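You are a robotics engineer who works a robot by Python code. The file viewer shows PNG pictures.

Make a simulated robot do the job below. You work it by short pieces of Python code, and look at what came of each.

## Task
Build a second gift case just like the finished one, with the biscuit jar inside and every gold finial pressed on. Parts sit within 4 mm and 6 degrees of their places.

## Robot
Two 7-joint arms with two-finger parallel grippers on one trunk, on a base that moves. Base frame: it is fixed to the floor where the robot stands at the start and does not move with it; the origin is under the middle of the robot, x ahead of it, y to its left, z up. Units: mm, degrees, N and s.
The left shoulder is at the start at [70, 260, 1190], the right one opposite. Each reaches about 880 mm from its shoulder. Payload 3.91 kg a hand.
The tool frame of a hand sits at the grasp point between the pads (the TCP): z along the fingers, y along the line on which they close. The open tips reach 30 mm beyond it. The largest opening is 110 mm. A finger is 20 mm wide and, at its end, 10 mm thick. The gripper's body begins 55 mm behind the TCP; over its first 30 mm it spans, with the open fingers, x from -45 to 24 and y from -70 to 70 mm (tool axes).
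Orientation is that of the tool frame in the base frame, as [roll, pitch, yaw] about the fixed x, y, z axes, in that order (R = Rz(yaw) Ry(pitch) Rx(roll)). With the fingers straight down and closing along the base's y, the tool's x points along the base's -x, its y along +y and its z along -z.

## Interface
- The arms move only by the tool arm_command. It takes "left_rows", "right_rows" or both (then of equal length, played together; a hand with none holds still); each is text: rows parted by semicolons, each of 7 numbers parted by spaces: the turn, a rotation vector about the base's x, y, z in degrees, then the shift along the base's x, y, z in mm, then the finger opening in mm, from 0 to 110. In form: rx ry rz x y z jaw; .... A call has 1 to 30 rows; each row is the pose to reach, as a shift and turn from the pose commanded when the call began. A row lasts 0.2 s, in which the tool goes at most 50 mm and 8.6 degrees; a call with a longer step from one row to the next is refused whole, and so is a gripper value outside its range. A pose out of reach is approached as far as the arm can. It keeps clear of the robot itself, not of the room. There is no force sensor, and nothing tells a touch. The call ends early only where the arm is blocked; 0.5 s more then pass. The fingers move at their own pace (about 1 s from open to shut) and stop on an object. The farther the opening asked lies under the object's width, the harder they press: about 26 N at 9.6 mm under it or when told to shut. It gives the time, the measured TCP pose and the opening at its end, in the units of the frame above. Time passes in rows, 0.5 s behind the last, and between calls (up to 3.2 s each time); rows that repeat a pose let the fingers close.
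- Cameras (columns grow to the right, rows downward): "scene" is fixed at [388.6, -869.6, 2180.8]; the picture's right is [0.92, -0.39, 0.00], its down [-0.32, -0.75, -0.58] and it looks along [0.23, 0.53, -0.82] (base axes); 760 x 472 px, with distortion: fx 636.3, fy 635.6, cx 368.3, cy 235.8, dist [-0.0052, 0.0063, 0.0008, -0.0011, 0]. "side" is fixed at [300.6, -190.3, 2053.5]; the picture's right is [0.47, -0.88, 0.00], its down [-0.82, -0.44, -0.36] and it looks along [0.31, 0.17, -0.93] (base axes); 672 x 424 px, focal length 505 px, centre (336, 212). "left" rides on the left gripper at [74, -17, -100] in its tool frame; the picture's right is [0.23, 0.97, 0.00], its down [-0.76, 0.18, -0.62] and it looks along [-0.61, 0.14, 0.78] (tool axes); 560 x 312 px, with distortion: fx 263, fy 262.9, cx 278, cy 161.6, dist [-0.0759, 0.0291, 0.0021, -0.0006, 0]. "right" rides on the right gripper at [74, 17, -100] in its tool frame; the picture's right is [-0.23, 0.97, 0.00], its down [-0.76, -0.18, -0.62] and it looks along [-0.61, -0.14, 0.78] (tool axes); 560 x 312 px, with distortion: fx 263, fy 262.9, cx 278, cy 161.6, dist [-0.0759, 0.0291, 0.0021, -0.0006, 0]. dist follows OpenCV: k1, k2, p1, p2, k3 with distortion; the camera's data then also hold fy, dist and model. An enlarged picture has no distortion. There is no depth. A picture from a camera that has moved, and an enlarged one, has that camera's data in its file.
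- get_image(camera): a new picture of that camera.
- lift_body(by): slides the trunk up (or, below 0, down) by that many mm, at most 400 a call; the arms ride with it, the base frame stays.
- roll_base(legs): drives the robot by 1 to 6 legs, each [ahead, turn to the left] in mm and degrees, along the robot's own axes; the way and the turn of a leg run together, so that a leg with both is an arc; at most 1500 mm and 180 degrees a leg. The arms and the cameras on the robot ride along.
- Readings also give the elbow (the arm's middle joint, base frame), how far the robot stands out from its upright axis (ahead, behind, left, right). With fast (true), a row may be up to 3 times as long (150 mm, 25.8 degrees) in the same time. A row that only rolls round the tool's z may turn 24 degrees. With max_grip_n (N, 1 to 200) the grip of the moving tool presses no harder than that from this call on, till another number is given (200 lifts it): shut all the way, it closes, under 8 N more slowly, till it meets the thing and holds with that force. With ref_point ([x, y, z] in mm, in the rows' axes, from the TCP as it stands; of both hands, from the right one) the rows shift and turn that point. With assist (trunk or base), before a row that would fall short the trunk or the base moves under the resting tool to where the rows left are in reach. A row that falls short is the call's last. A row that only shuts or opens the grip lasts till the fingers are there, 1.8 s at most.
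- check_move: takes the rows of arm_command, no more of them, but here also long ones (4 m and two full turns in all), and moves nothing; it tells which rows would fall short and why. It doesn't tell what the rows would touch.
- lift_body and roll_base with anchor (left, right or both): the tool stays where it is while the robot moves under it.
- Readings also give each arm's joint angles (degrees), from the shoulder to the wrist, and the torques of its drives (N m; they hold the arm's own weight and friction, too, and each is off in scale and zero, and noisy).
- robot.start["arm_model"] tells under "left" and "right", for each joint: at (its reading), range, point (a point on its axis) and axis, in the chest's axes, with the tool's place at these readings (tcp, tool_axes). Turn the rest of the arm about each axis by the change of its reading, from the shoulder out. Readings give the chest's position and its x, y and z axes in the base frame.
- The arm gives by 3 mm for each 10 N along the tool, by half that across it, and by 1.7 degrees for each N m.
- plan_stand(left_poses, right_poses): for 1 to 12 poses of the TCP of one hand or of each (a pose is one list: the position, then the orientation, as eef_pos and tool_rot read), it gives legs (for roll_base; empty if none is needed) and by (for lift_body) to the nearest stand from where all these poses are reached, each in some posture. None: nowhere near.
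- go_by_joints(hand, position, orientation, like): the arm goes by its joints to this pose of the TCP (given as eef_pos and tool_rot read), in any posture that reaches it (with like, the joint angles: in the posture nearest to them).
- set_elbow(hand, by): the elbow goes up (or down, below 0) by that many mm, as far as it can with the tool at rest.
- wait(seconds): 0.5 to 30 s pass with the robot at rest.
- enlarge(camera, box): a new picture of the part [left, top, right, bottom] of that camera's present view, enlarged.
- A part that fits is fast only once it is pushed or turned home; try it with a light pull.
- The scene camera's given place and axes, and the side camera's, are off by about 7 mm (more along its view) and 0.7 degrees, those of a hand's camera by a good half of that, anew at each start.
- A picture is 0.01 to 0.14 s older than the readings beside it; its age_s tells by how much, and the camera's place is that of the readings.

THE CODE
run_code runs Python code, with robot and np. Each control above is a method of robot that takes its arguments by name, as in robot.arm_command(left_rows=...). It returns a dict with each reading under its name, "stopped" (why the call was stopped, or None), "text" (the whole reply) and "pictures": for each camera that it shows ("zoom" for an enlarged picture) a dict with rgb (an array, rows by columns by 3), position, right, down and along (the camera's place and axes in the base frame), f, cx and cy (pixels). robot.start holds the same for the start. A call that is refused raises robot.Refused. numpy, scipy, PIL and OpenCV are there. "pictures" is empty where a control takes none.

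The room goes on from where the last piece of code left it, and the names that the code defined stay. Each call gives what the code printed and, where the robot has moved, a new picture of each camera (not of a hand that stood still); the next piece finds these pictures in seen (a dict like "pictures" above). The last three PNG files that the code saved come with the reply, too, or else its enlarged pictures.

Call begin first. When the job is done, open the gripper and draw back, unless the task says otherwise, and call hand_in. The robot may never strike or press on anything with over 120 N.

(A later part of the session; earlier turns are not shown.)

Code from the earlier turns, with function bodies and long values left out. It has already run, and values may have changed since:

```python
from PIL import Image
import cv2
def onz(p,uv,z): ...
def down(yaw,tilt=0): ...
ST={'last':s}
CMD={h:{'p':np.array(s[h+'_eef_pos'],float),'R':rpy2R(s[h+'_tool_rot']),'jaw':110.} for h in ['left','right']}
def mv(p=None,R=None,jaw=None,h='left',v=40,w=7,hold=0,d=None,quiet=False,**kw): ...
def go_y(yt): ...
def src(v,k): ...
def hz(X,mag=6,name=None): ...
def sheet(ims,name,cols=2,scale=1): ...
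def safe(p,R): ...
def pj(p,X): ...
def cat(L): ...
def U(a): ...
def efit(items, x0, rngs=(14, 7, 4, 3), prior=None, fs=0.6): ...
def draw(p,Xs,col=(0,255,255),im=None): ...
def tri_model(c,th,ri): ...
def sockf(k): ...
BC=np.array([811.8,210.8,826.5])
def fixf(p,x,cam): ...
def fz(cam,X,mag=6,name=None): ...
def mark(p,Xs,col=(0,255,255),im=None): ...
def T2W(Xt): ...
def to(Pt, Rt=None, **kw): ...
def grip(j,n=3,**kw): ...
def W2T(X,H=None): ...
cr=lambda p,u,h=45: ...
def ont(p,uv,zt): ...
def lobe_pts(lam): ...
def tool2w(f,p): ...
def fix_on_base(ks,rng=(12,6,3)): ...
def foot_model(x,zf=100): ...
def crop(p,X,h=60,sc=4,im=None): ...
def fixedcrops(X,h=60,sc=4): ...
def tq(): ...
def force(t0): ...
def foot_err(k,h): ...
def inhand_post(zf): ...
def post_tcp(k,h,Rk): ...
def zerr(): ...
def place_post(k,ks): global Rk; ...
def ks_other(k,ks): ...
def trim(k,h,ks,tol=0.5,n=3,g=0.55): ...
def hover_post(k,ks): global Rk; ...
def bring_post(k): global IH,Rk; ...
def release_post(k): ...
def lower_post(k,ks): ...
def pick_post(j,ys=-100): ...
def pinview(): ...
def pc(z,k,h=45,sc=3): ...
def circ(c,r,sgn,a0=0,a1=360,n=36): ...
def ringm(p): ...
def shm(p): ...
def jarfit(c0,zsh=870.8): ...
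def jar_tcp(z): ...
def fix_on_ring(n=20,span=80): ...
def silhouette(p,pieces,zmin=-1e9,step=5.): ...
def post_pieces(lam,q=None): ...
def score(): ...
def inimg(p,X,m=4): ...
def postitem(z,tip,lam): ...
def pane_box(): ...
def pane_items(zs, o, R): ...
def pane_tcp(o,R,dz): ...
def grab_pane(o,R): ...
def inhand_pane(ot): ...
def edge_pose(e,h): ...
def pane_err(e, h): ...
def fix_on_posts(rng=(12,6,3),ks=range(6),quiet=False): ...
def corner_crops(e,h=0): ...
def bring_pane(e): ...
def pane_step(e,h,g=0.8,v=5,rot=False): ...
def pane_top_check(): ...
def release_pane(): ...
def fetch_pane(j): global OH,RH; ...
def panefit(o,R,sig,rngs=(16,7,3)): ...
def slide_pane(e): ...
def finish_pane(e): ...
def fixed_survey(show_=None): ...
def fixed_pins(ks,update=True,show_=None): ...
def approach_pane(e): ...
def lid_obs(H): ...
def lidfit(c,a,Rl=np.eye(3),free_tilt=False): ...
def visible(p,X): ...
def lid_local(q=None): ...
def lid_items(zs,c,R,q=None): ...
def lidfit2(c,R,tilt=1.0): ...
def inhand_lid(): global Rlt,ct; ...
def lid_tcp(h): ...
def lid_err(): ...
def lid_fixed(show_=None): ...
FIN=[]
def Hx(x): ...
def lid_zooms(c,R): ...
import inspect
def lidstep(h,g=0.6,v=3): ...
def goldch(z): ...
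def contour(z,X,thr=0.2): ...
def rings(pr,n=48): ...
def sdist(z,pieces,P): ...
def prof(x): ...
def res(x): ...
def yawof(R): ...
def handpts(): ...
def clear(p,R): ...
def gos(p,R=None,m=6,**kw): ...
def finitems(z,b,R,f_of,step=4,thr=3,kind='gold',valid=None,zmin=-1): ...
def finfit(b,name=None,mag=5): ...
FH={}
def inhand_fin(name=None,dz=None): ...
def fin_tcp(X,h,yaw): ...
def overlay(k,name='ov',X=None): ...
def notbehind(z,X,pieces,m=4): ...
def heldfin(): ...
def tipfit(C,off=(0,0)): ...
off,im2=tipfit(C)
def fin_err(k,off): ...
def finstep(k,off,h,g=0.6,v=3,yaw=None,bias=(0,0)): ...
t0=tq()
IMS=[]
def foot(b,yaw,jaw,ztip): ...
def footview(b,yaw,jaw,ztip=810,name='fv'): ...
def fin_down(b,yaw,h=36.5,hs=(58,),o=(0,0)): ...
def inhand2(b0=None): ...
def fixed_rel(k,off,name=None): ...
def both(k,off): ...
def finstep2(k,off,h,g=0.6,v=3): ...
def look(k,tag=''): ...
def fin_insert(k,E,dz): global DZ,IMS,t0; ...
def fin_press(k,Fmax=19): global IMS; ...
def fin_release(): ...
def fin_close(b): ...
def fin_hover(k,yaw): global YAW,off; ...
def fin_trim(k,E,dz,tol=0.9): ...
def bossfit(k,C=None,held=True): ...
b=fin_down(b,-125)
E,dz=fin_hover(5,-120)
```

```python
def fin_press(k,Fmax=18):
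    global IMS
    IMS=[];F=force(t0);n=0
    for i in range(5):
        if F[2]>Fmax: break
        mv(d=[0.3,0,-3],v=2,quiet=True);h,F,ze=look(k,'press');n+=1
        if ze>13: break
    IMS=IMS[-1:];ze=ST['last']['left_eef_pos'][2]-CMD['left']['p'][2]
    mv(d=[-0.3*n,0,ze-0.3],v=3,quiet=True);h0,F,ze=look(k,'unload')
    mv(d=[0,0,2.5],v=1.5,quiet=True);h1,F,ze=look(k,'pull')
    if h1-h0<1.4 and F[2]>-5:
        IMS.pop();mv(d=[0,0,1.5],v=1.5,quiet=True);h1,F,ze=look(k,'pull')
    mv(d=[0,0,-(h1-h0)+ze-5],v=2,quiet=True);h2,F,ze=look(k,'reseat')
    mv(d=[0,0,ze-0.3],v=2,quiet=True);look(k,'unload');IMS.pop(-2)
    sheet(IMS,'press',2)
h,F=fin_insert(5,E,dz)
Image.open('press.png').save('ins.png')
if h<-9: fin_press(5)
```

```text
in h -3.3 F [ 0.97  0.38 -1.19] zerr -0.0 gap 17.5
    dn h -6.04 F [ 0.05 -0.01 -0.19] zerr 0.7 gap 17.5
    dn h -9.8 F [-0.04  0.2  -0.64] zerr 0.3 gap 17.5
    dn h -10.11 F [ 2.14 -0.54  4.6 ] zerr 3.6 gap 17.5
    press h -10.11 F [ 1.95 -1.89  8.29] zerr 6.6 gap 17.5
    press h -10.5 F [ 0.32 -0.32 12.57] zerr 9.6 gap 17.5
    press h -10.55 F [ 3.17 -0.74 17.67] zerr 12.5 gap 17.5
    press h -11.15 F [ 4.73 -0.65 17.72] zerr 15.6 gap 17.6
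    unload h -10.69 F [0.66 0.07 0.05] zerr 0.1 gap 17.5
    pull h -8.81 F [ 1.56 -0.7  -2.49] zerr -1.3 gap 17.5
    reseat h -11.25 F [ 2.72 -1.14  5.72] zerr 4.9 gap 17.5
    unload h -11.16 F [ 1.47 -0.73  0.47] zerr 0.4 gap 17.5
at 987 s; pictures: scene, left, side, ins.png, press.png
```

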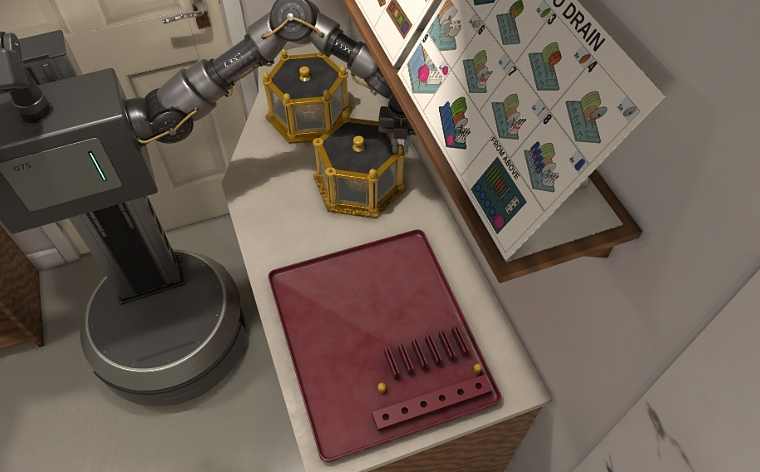

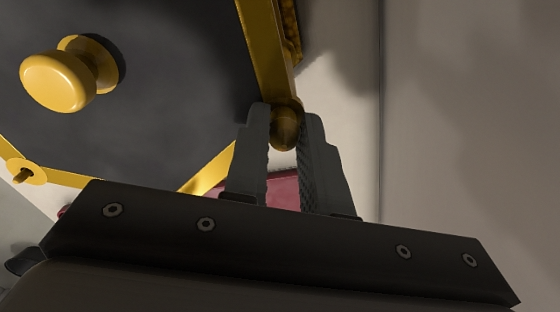

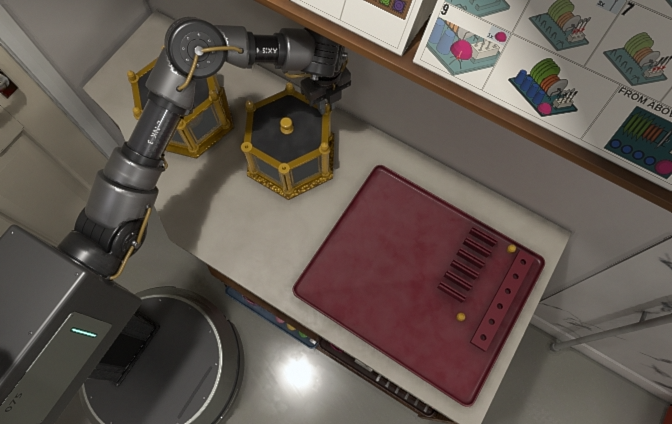

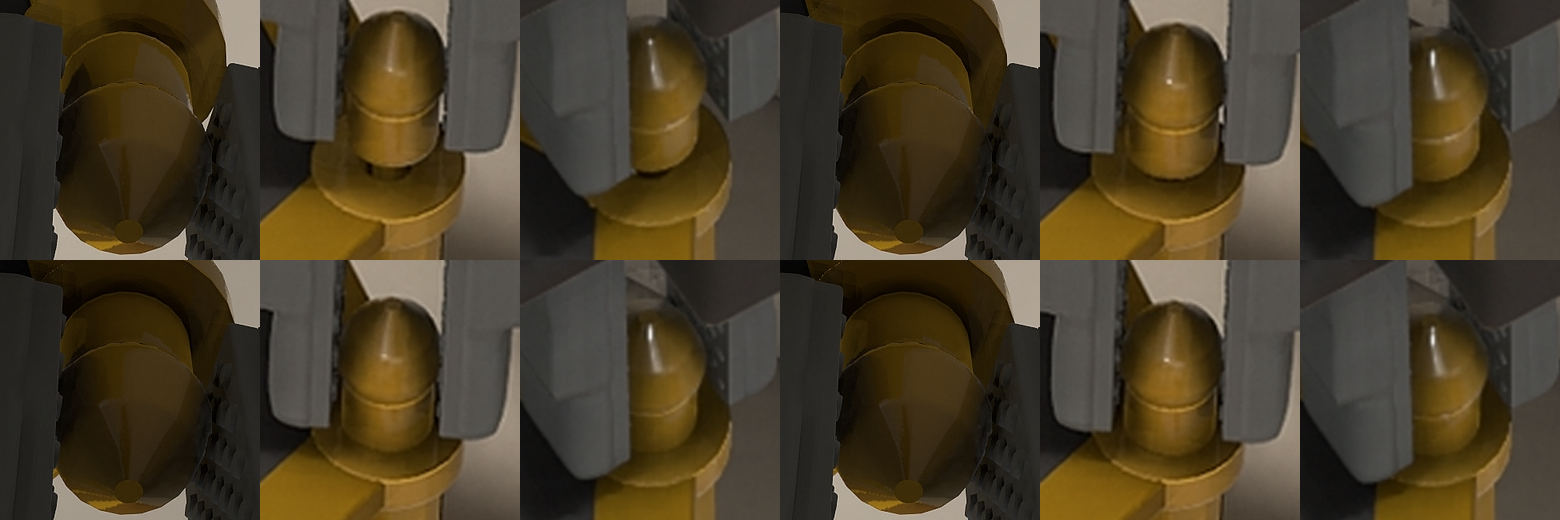

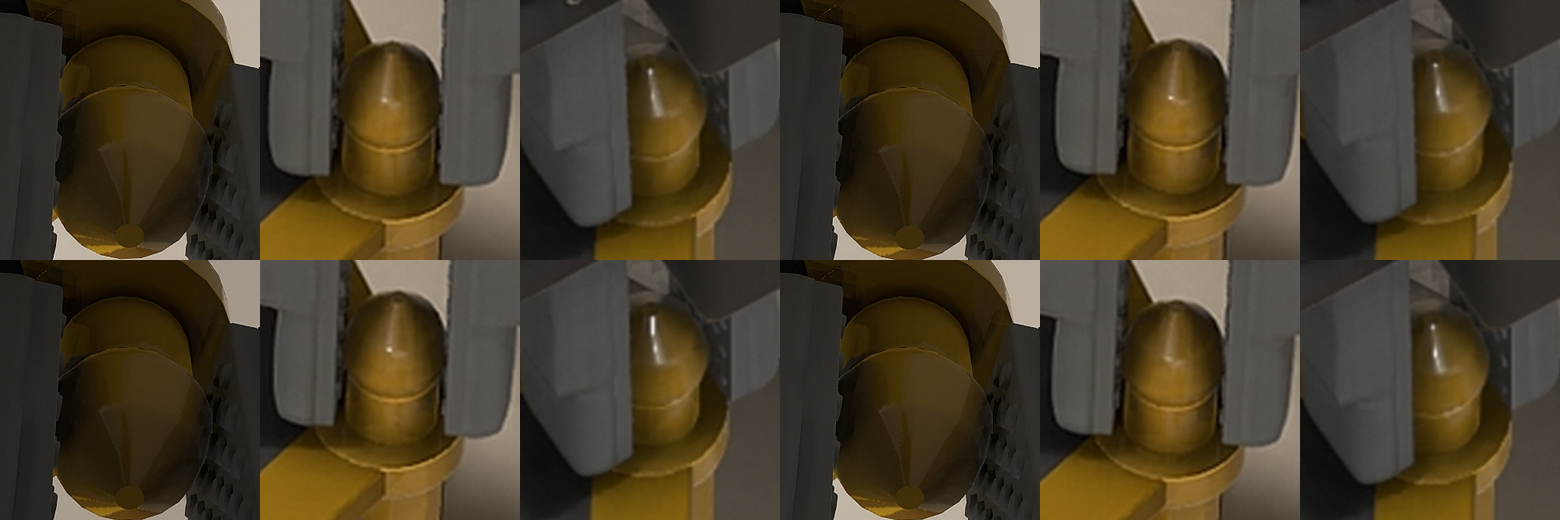

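```python
fin_release()
gos([760,150,1048],down(-120),quiet=True,m=4)
a=fz('scene',BC+[0,0,70],4.2,'sc')
go_y(0)
gos([FIN[4][0],FIN[4][1],1000],down(-95),quiet=True)
gos([FIN[4][0],FIN[4][1],900])
b,info=finfit(np.r_[FIN[4][:2],804],'ff')
footview(b,-95,34)
```

```text
t=990.8 left p=[ 902.7  147.8 1044. ] err=[-1.44  0.07  0.4 ] rerr=[-0.06  0.33  0.08] gap=33.7 q=[  0 127 -41  73 -62  47  43] el=[ 691  294 1338] cz=1124.0 shelf=[24, 33]
roll [108.1, 12.5, -91.6] None [447.0, 284.0, 709.0, 477.0]
t=1001.7 left p=[ 620.7 -369.3  898.8] err=[ 1.72  1.05 -1.2 ] rerr=[-0.1   0.01  0.2 ] gap=33.7 q=[-23 121   0 120 -54  12 127] el=[ 687 -181 1290] cz=1126.9 shelf=[46, 66]
fin [ 620.7 -370.6  804. ] {'n': 95, 'tot': 96, 'med': 0.62, 'inl': 72} in tool [-1.22  0.23 94.78]
at 1002 s; pictures: scene, right, left, side, sc.png, ff.png, fv.png
```

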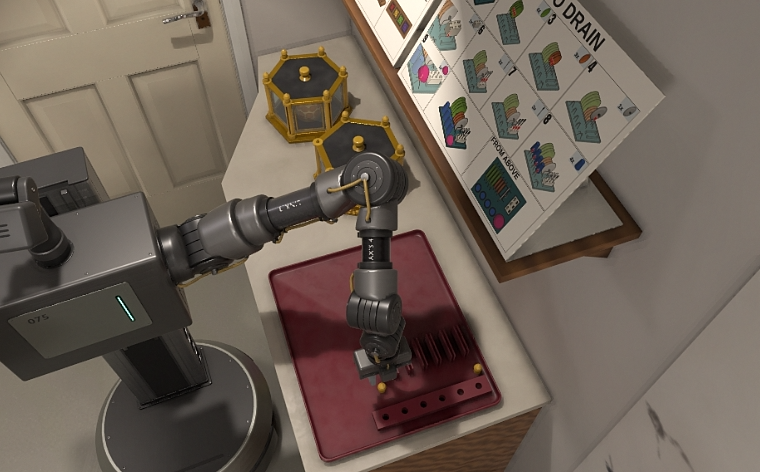

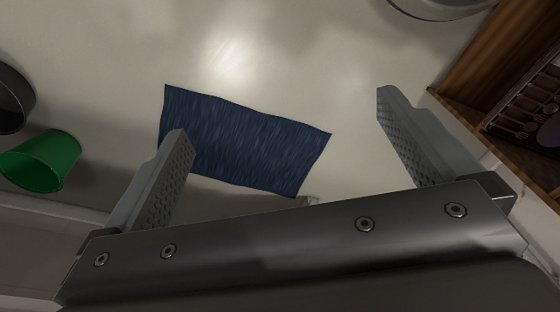

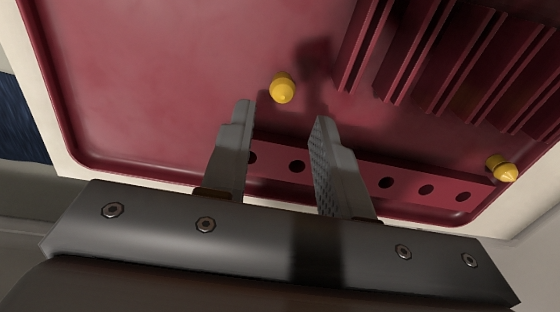

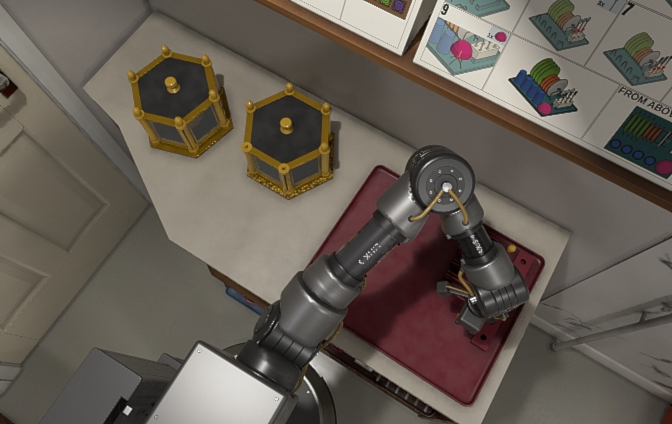

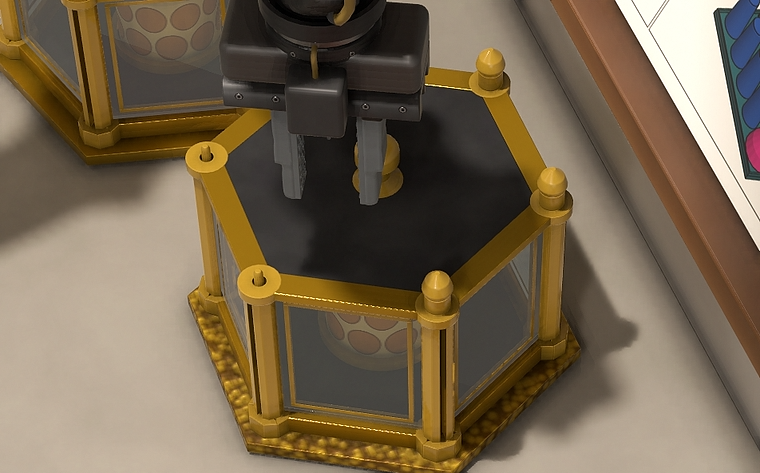

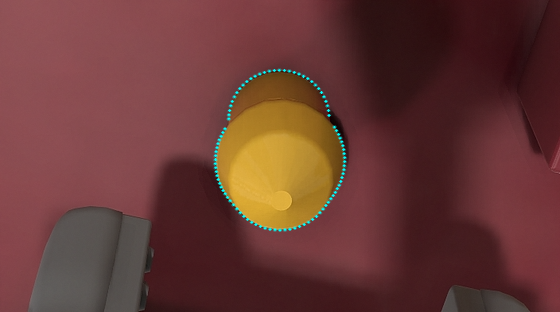

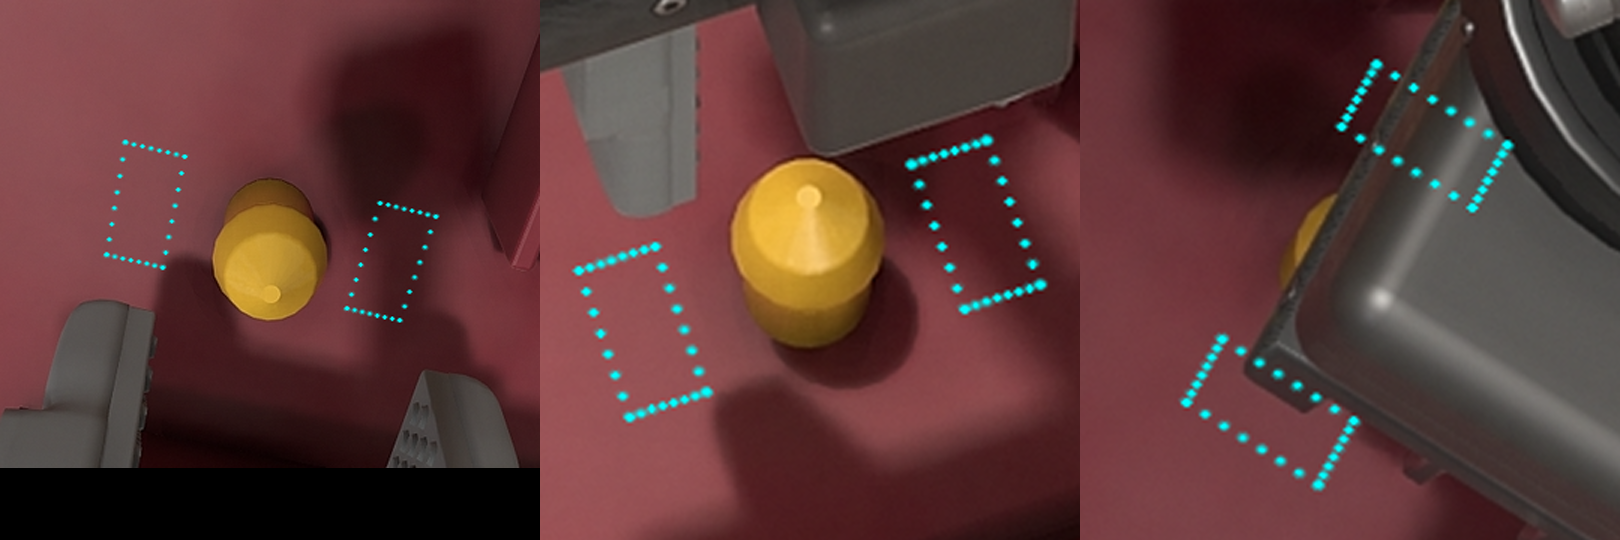

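```python
Z5a=hz(FIN[5]-[0,0,10],5)
gos(CMD['left']['p'],down(-125),jaw=32)
b,info=finfit(b)
safe(np.r_[b[:2],840],down(-125))
b=fin_down(b,-125)
fin_close(b)
```

```text
t=1003.3 left p=[ 620.8 -368.9  900.2] err=[1.82 1.45 0.2 ] rerr=[0.06 0.08 0.1 ] gap=31.5 q=[-23 122  -1 120 -52  13  97] el=[ 685 -182 1298] cz=1126.9 shelf=[43, 63]
fin [ 620.16 -370.92  804.  ] {'n': 92, 'tot': 94, 'med': 0.64, 'inl': 71} in tool [-0.76  0.65 95.91]
fin [ 619.76 -371.13  804.  ] {'n': 99, 'tot': 110, 'med': 0.52, 'inl': 69} in tool [-0.14 -0.41 56.48]
t=1005.3 left p=[ 619.9 -372.8  841.7] err=[ 1.08 -1.52 -0.41] rerr=[-0.    0.1   0.15] gap=31.5 q=[-35 120   2 118 -47   6  96] el=[ 690 -209 1260] cz=1126.9 shelf=[70, 90]
fin [ 620.21 -371.43  804.  ] {'n': 135, 'tot': 135, 'med': 0.43, 'inl': 110} in tool [ 1.2  -0.41 37.87]
F [-0.01 -0.58  0.06]
t=1007.3 left p=[ 619.6 -372.6  841.6] err=[ 0.78 -1.32 -0.51] rerr=[-0.    0.1   0.15] gap=17.1 q=[-35 120   2 118 -47   6  96] el=[ 690 -209 1260] cz=1126.9 shelf=[70, 90]
base [ 0.8   0.43 37.87] {'n': 25, 'tot': 25, 'med': 0.43, 'inl': 18} tip offset 0.3 -0.3 deg [ 0.6 -0.6]
at 1008 s; pictures: scene, left, side, ff.png, ih.png
```

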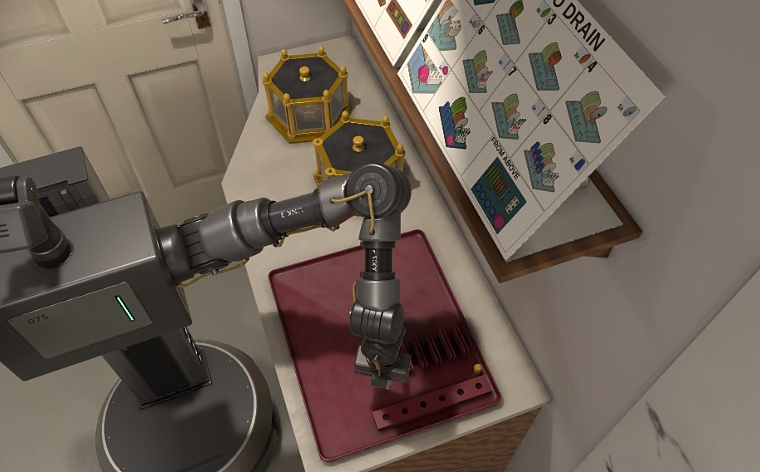

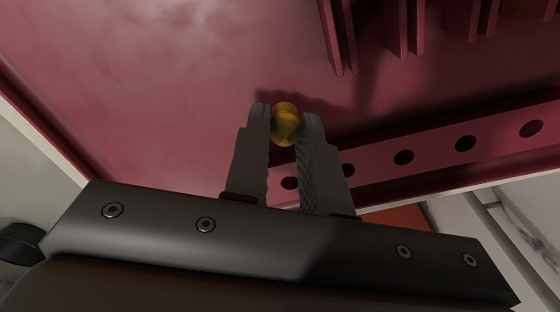

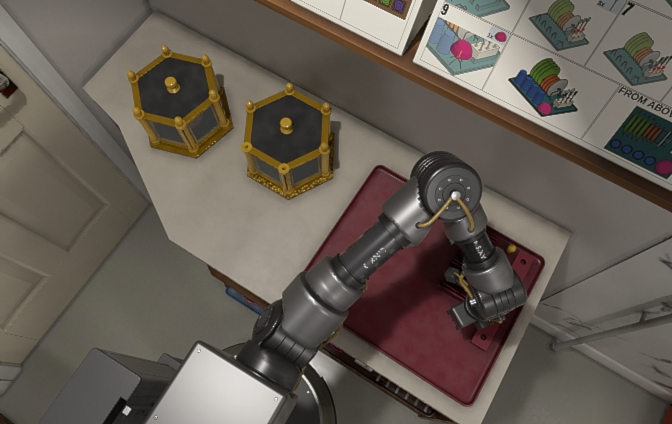

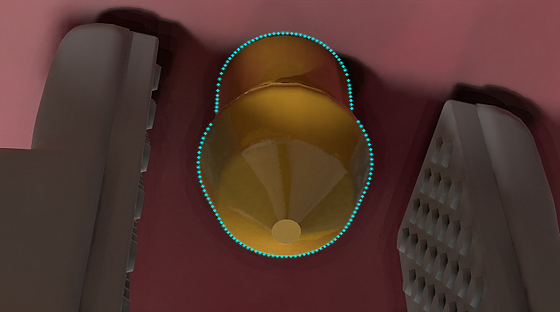

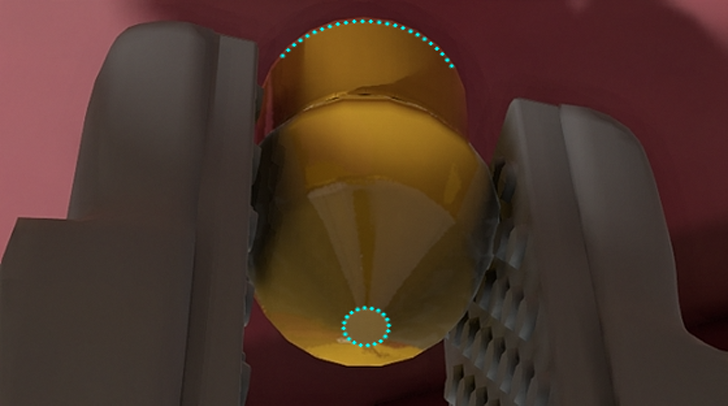

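```python
FH['b']=np.array([1.1,0.2,37.87])
gos([630,-360,940],quiet=True);gos([740,-260,1047],down(-125))
go_y(520)
E,dz=fin_hover(2,-125)
```

```text
t=1011.0 left p=[ 742.3 -260.7 1048. ] err=[ 2.3 -0.7  1. ] rerr=[-0.11 -0.16  0.2 ] gap=17.1 q=[ 16 132 -32 110 -65  34  66] el=[ 657  -27 1366] cz=1124.1 shelf=[30, 45]
roll [124.1, 505.1, -91.6] None [448.0, 284.0, 700.0, 477.0]
t=1016.1 left p=[ 718.1  271.4 1023.2] err=[-0.06  1.48  0.94] rerr=[0.09 0.11 0.2 ] gap=17.1 q=[ 26 133 -38 123 -65  29  73] el=[ 676  507 1354] cz=1125.2 shelf=[38, 58]
tip rel boss [-0.18 -0.28] {'n': 53, 'tot': 60, 'med': 0.72, 'inl': 37}
  fin-pin [-0.35  0.36 25.66] boss [-0.29  0.05] {'n': 82, 'tot': 82, 'med': 0.13, 'inl': 77}
  fin-pin [-0.34  0.45 14.1 ] boss [-1.14  0.87] {'n': 72, 'tot': 72, 'med': 0.15, 'inl': 67}
   scene fin-pin [-1.9   1.22] 36 1 24 False
   side fin-pin [-1.34  2.57] 36 13 33 False
  => offset [-0.34  0.45 14.1 ] dz -0.0 resid [-0. -0. -0.]
  fin-pin [-0.05 -1.18  3.06] boss [-0.99  1.45] {'n': 59, 'tot': 59, 'med': 0.43, 'inl': 53}
   scene fin-pin [-2.92 -1.33] 37 3 24 False
   side fin-pin [-1.74  1.14] 37 8 33 False
  => offset [-0.05 -1.18  3.06] dz 0.0 resid [-0.  0.  0.]
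at 1019 s; pictures: scene, right, left, side, bf.png
```

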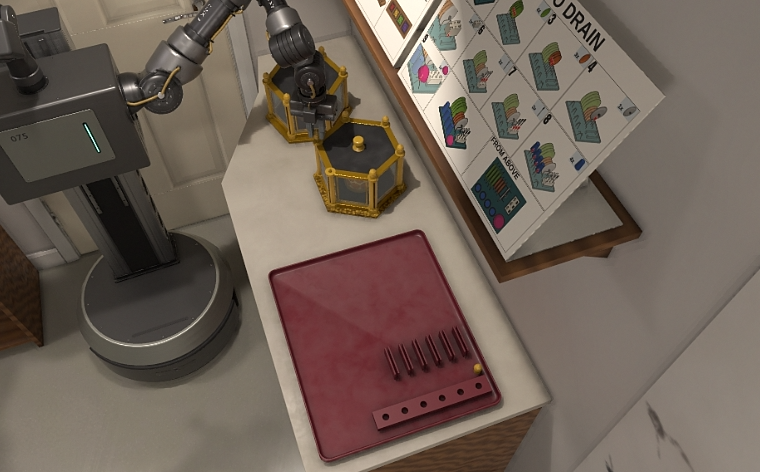

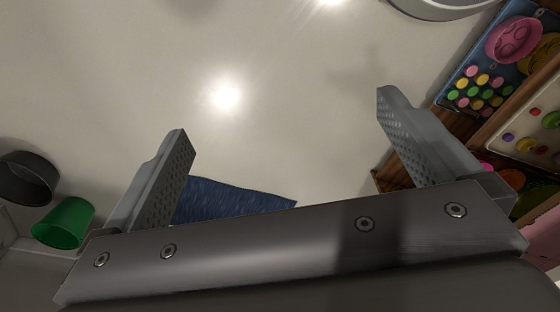

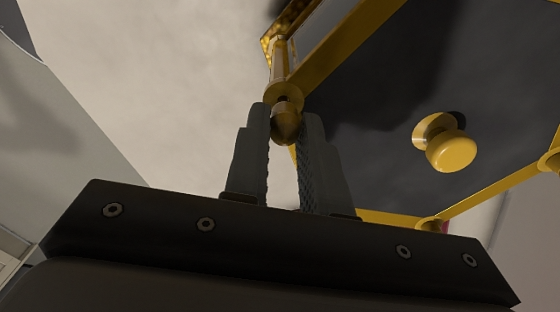

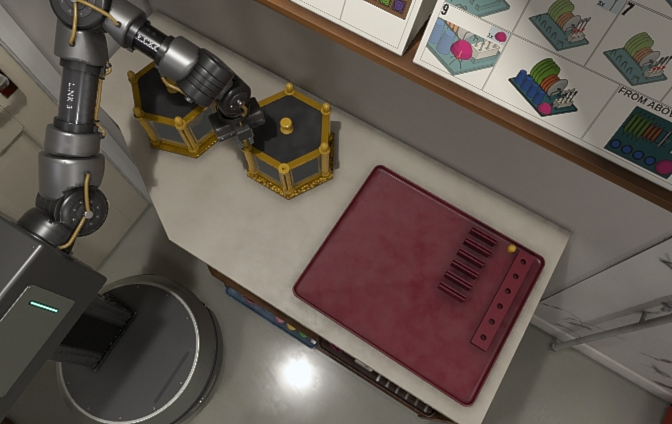

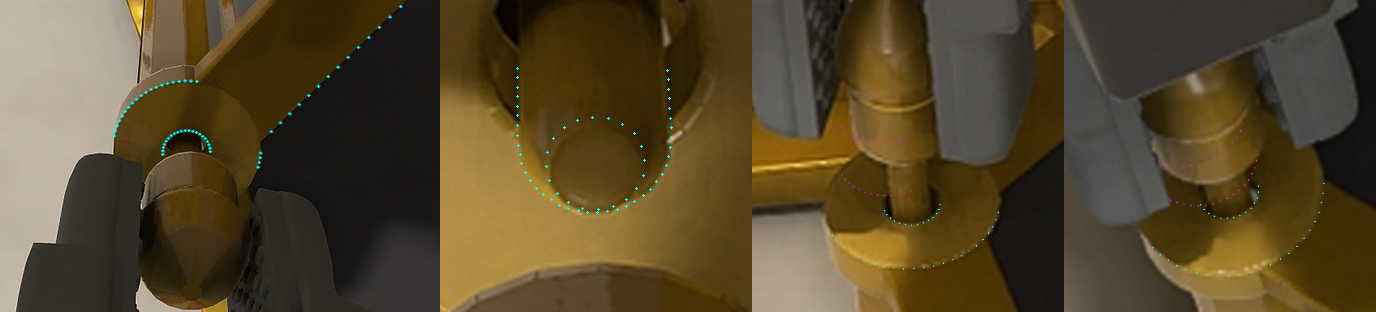

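```python
src=inspect.getsource(fixed_rel)
src=src.replace("y,i2=efit([(z,g,dict(kind='lum',pol=0,thr=2))],x,rngs=(5,2.5,2),prior=lambda y:(np.array(y)-x)/4,fs=0.4)",
"cand=[efit([(z,g,dict(kind='lum',pol=0,thr=2))],x-dl*v[:2]/v[2],rngs=(4,2.5,2),prior=lambda y,dl=dl:(np.array(y)-x+dl*v[:2]/v[2])/4,fs=0.4) for dl in(0,1.3,2.6,4,5.5)];y,i2=max(cand,key=lambda c_:c_[1]['inl'])")
exec(src)
src2=inspect.getsource(both).replace("A.append([0,0,1/1.2]);y.append(0)","A.append([0,0,1/2.0]);y.append(1.6/2.0)");exec(src2)
E,dz,ims=both(2,off)
Image.fromarray(np.hstack([ims[0]]+[cv2.resize(i,(400,400))[44:356] for i in ims[1:]])).save('bf.png')
```

```text
fin-pin [-0.06 -1.18  3.06] boss [-0.99  1.46] {'n': 59, 'tot': 59, 'med': 0.44, 'inl': 54}
   scene fin-pin [1.39 3.47] 37 21 24 True
   side fin-pin [1.64 1.93] 37 31 33 True
  => offset [0.5  0.49 6.25] dz 3.19 resid [-0.1  0.2 -0.1 -0.   0.2 -0.2  0.8]
at 1019 s; pictures: bf.png
```

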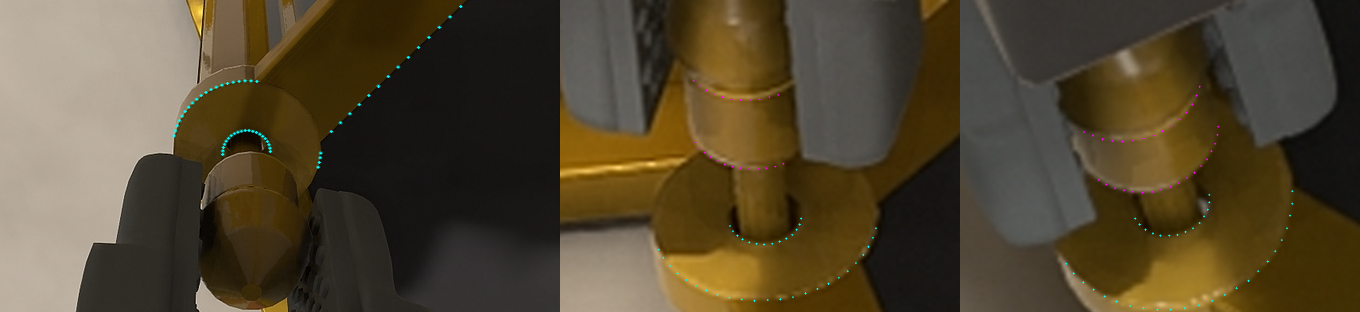

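```python
mv(d=np.r_[-0.6*E[:2],2.2-E[2]],v=2,quiet=True);E,dz,ims=both(2,off)
if np.linalg.norm(E[:2])<1.1:
    h,F=fin_insert(2,E,dz)
    Image.open('press.png').save('ins.png')
    if h<-9: fin_press(2)
```

```text
fin-pin [ 0.8  -0.46  0.24] boss [-0.13  0.5 ] {'n': 42, 'tot': 42, 'med': 0.14, 'inl': 41}
   scene fin-pin [1.67 1.94] 37 21 24 True
   side fin-pin [1.83 1.1 ] 35 31 32 True
  => offset [1.15 0.39 1.94] dz 1.7 resid [ 0.1 -0.  -0.1  0.1 -0.1  0.   0.1]
at 1020 s; pictures: scene, left, side, 2644_zoom.png, 2646_zoom.png, 2647_zoom.png
```

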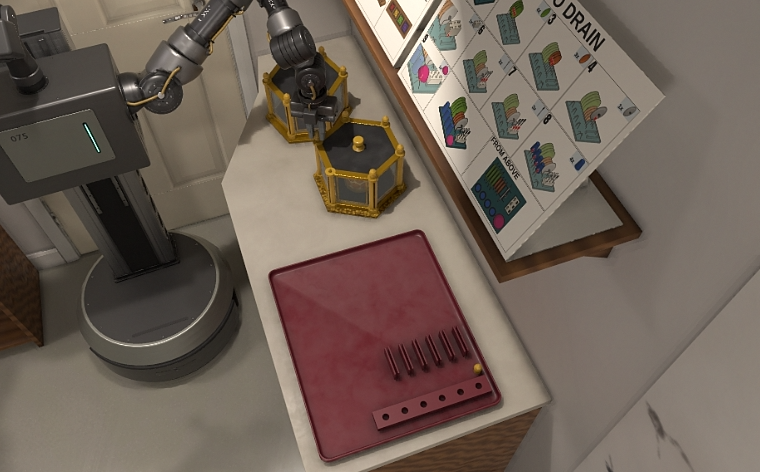

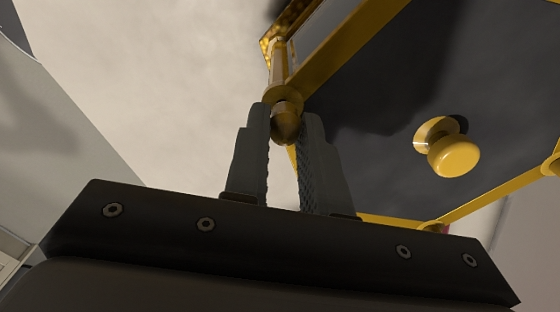

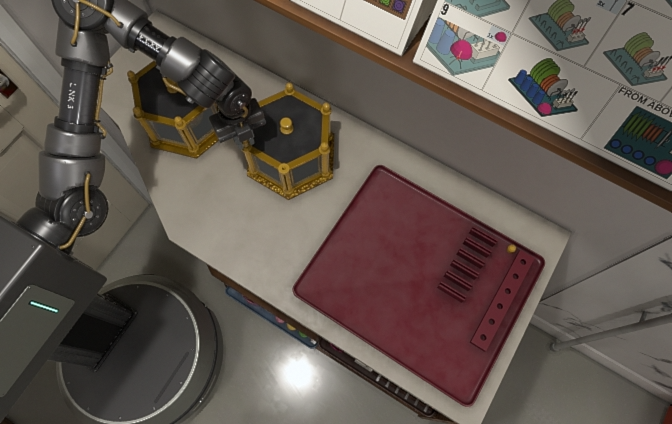

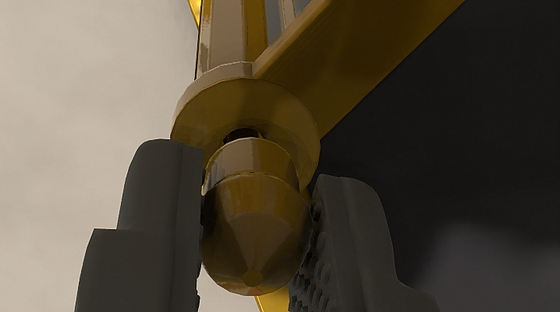

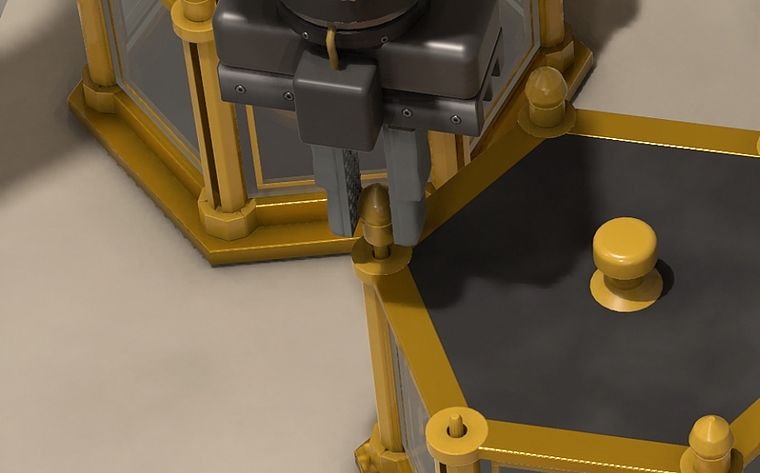

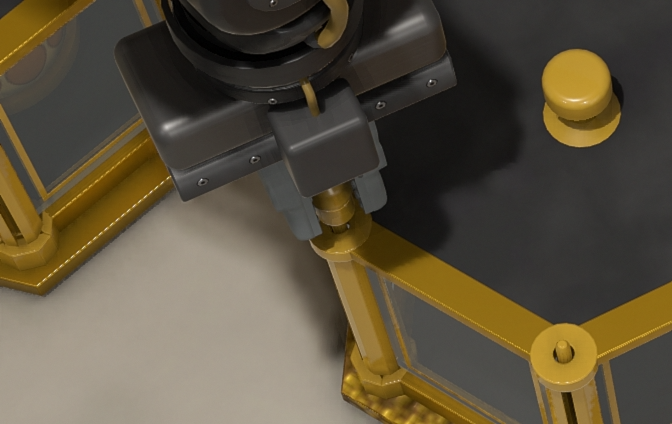

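```python
mv(d=np.r_[-0.6*E[:2],-0.9],v=2,quiet=True);E,dz,ims=both(2,off)
if np.linalg.norm(E[:2])<1.1:
    h,F=fin_insert(2,E,dz)
    Image.open('press.png').save('ins.png')
    if h<-9: fin_press(2)
```

```text
fin-pin [-0.15 -0.1  -1.08] boss [-0.12  0.71] {'n': 29, 'tot': 30, 'med': 0.13, 'inl': 29}
   scene fin-pin [1.24 2.84] 37 21 24 True
   side fin-pin [1.05 1.71] 33 30 33 True
  => offset [0.34 0.92 0.99] dz 2.08 resid [ 0.4 -0.1 -0.8  0.   0.2  0.2  0.2]
    in h -3.77 F [-0.99 -0.19 -0.62] zerr 1.9 gap 17.1
    dn h -8.14 F [-0.49 -0.21  0.06] zerr 1.2 gap 17.1
    dn h -10.96 F [-2.68  0.78  2.45] zerr 2.1 gap 17.1
    dn h -10.6 F [0.56 0.66 8.46] zerr 6.0 gap 17.1
    press h -10.61 F [ 1.38 -0.81 12.26] zerr 9.0 gap 17.1
    press h -10.59 F [ 1.17 -1.31 19.07] zerr 11.8 gap 17.4
    unload h -10.52 F [-0.23 -0.68 -0.76] zerr 0.6 gap 17.4
    pull h -7.29 F [-0.96 -1.39 -1.5 ] zerr 1.2 gap 17.4
    reseat h -10.43 F [ 0.33 -0.3   6.77] zerr 5.2 gap 17.4
    unload h -8.9 F [ 0.42 -0.66 -3.85] zerr 1.6 gap 17.4
at 1028 s; pictures: scene, left, side, ins.png, press.png
```

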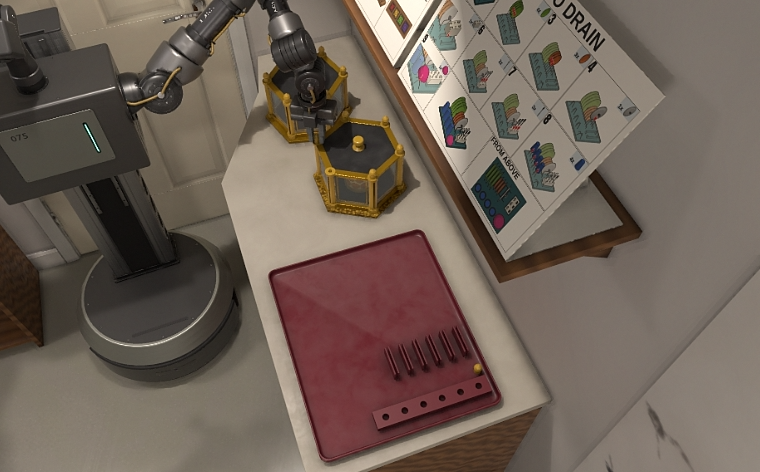

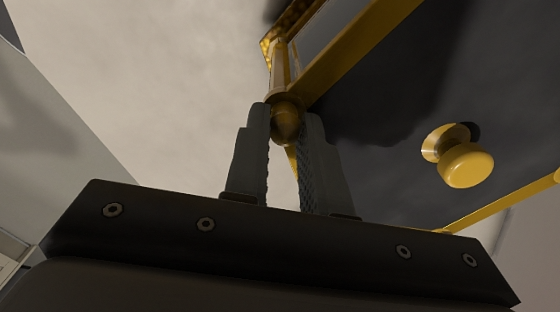

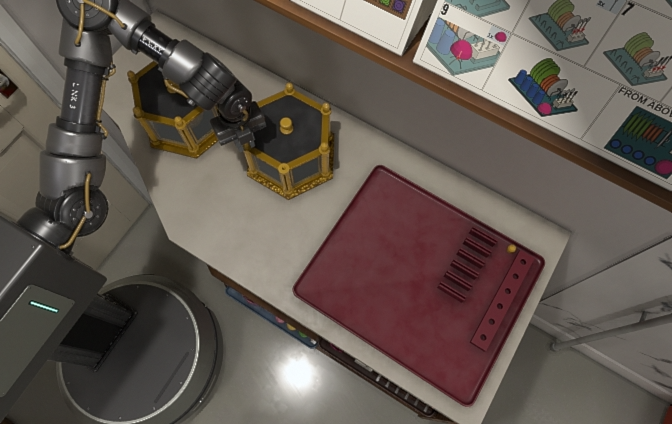

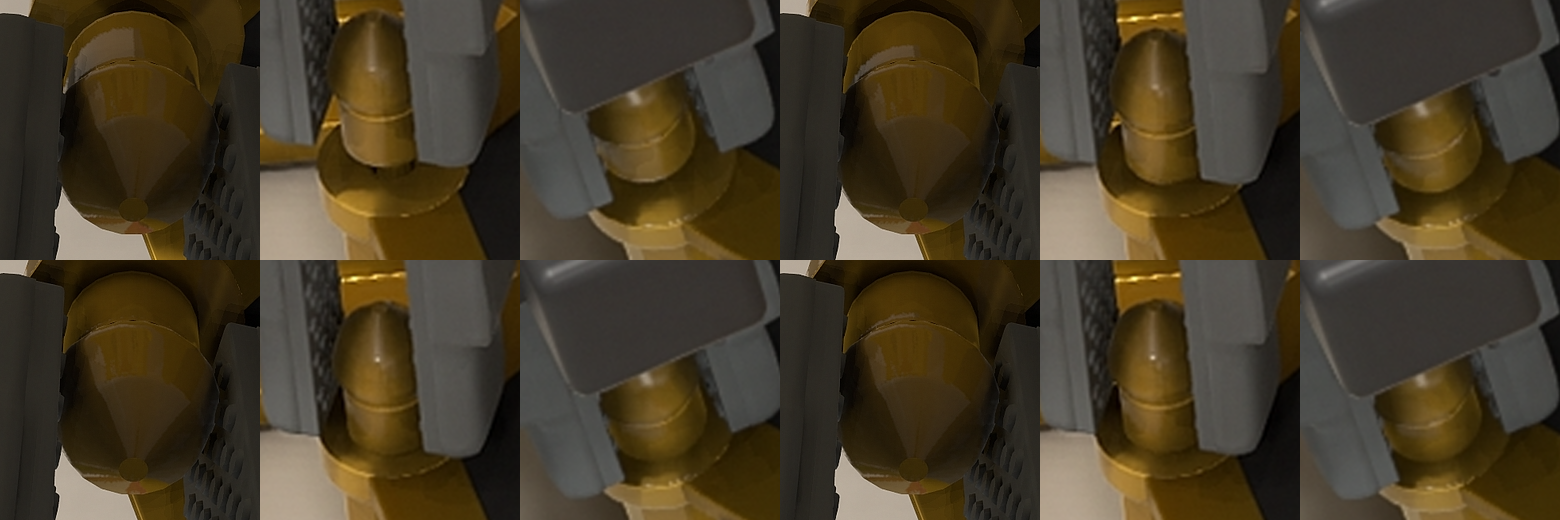

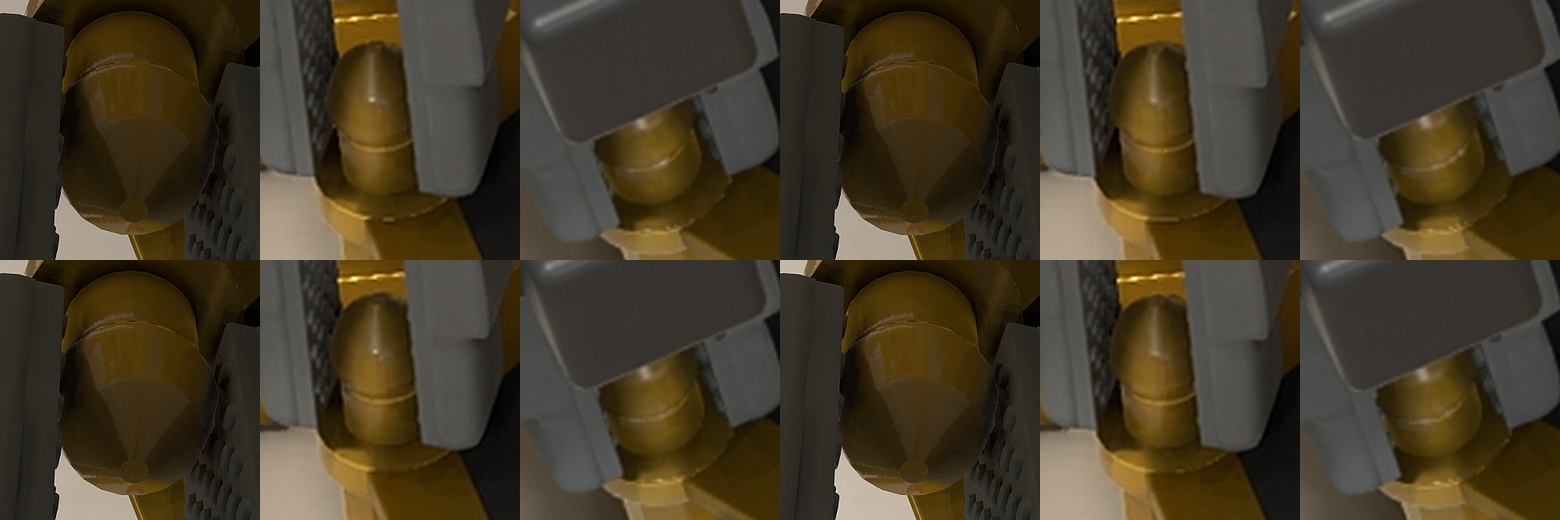

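```python
mv(d=[0,0,-3],v=2,quiet=True);look(2,'down')
fin_release()
gos([760,240,1048],down(-100),quiet=True,m=4)
a=fz('scene',BC+[0,0,70],4.2,'sc')
go_y(-150)
gos([FIN[5][0]-10,FIN[5][1],1000],down(-92),quiet=True)
gos([FIN[5][0],FIN[5][1],900])
b,info=finfit(np.r_[FIN[5][:2],804],'ff')
Z5b=hz(np.r_[b[:2],812],2.6,'z5')
Z5s=fz('scene',b+[0,0,8],6);Z5d=fz('side',b+[0,0,8],6)
```

```text
down h -10.9 F [0.36 0.1  1.56] zerr 2.4 gap 17.4
t=1032.7 left p=[ 718.6  270.7 1044.1] err=[1.18 2.37 1.7 ] rerr=[0.04 0.02 0.31] gap=34.5 q=[ 26 135 -35 122 -66  32  72] el=[ 667  510 1362] cz=1123.5 shelf=[43, 62]
roll [102.8, -163.7, -91.9] None [445.0, 284.0, 703.0, 477.0]
t=1048.3 left p=[ 837.9 -414.4  898.3] err=[-1.11  2.05 -1.7 ] rerr=[-0.19  0.31 -0.1 ] gap=34.5 q=[ 19 114 -50  91 -60  22  82] el=[ 715 -226 1260] cz=1123.6 shelf=[68, 88]
fin [ 838.96 -416.53  804.  ] {'n': 95, 'tot': 95, 'med': 0.43, 'inl': 80} in tool [-0.87  0.59 93.68]
at 1048 s; pictures: scene, right, left, side, sc.png, ff.png, z5.png
```

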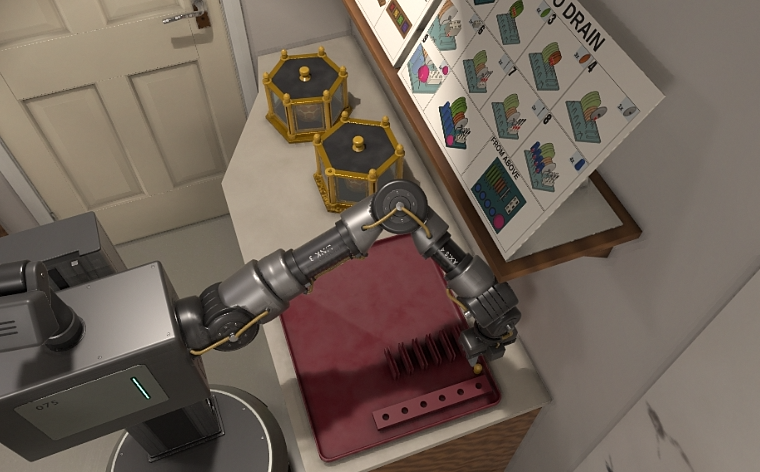

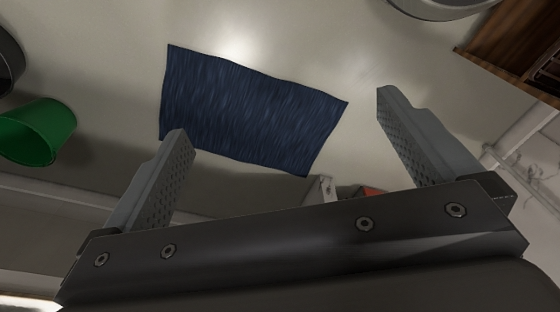

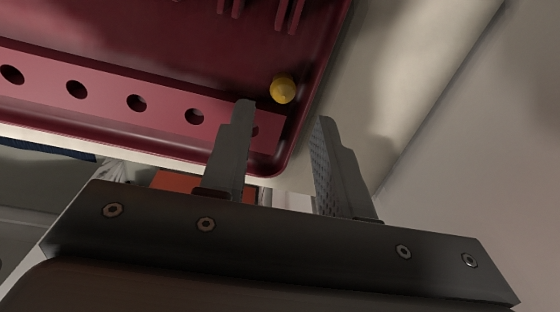

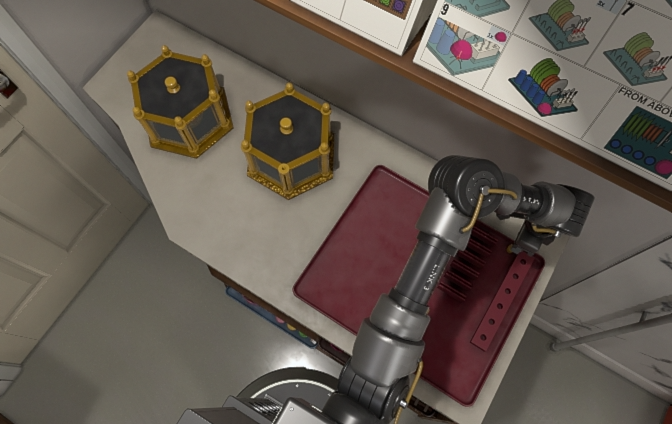

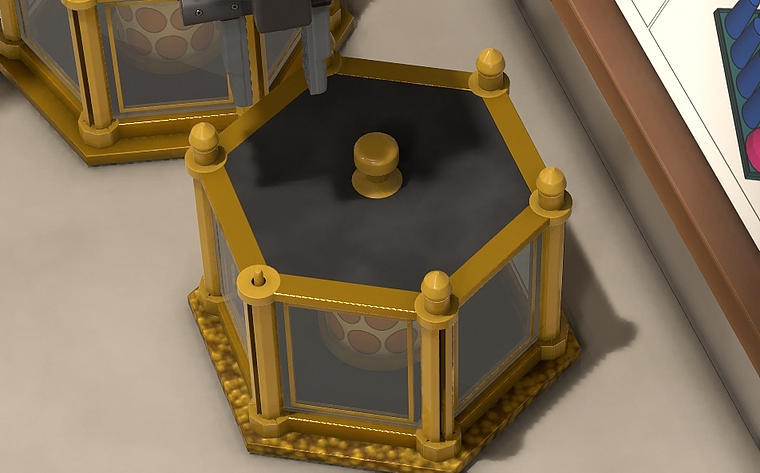

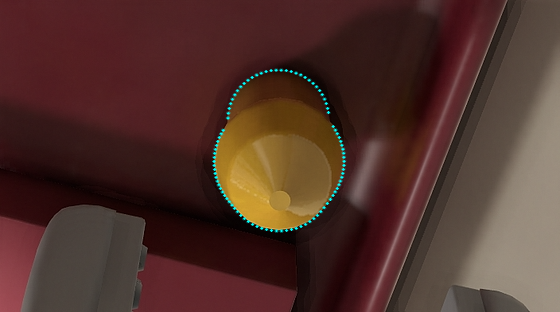

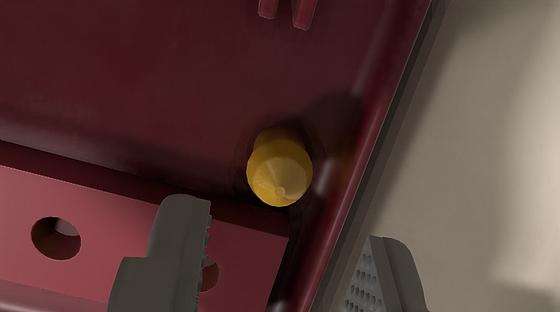

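```python
def ortho(z,C,zz,half=45,sc=6):
    g=np.arange(-half,half,1/sc);Xg,Yg=np.meshgrid(g,-g);X=np.c_[Xg.ravel()+C[0],Yg.ravel()+C[1],np.full(Xg.size,zz)]
    u=pj(z,X).astype(np.float32).reshape(len(g),len(g),2);im=cv2.remap(z['rgb'],u[...,0],u[...,1],cv2.INTER_CUBIC)
    im=np.clip(255*(im/255.)**0.7,0,255).astype(np.uint8)
    for t in range(-40,41,10):
        p=int((t+half)*sc);im[p,::6]=(0,255,255);im[::6,p]=(0,255,255)
    return im
sheet([ortho(Z5b,b,821),ortho(Z5b,b,815),ortho(Z5a,b,815)],'or',3)
for uv in[(0,165),(288,237)]: print(onz(Z5b,uv,821)-b)
for uv in[(0,140),(215,195)]: print(onz(Z5b,uv,804)-b)
Image.fromarray(Z5a['rgb']).save('z5a.png');print(Z5a['position'],Z5b['position'])
```

```text
[-78.83 -13.19  17.  ]
[  6.85 -19.77  17.  ]
[-84.21 -13.43   0.  ]
[-17.14 -18.57   0.  ]
[ 606.75 -293.72 1001.49] [ 821.94 -340.45 1000.37]
at 1048 s; pictures: or.png, z5a.png
```

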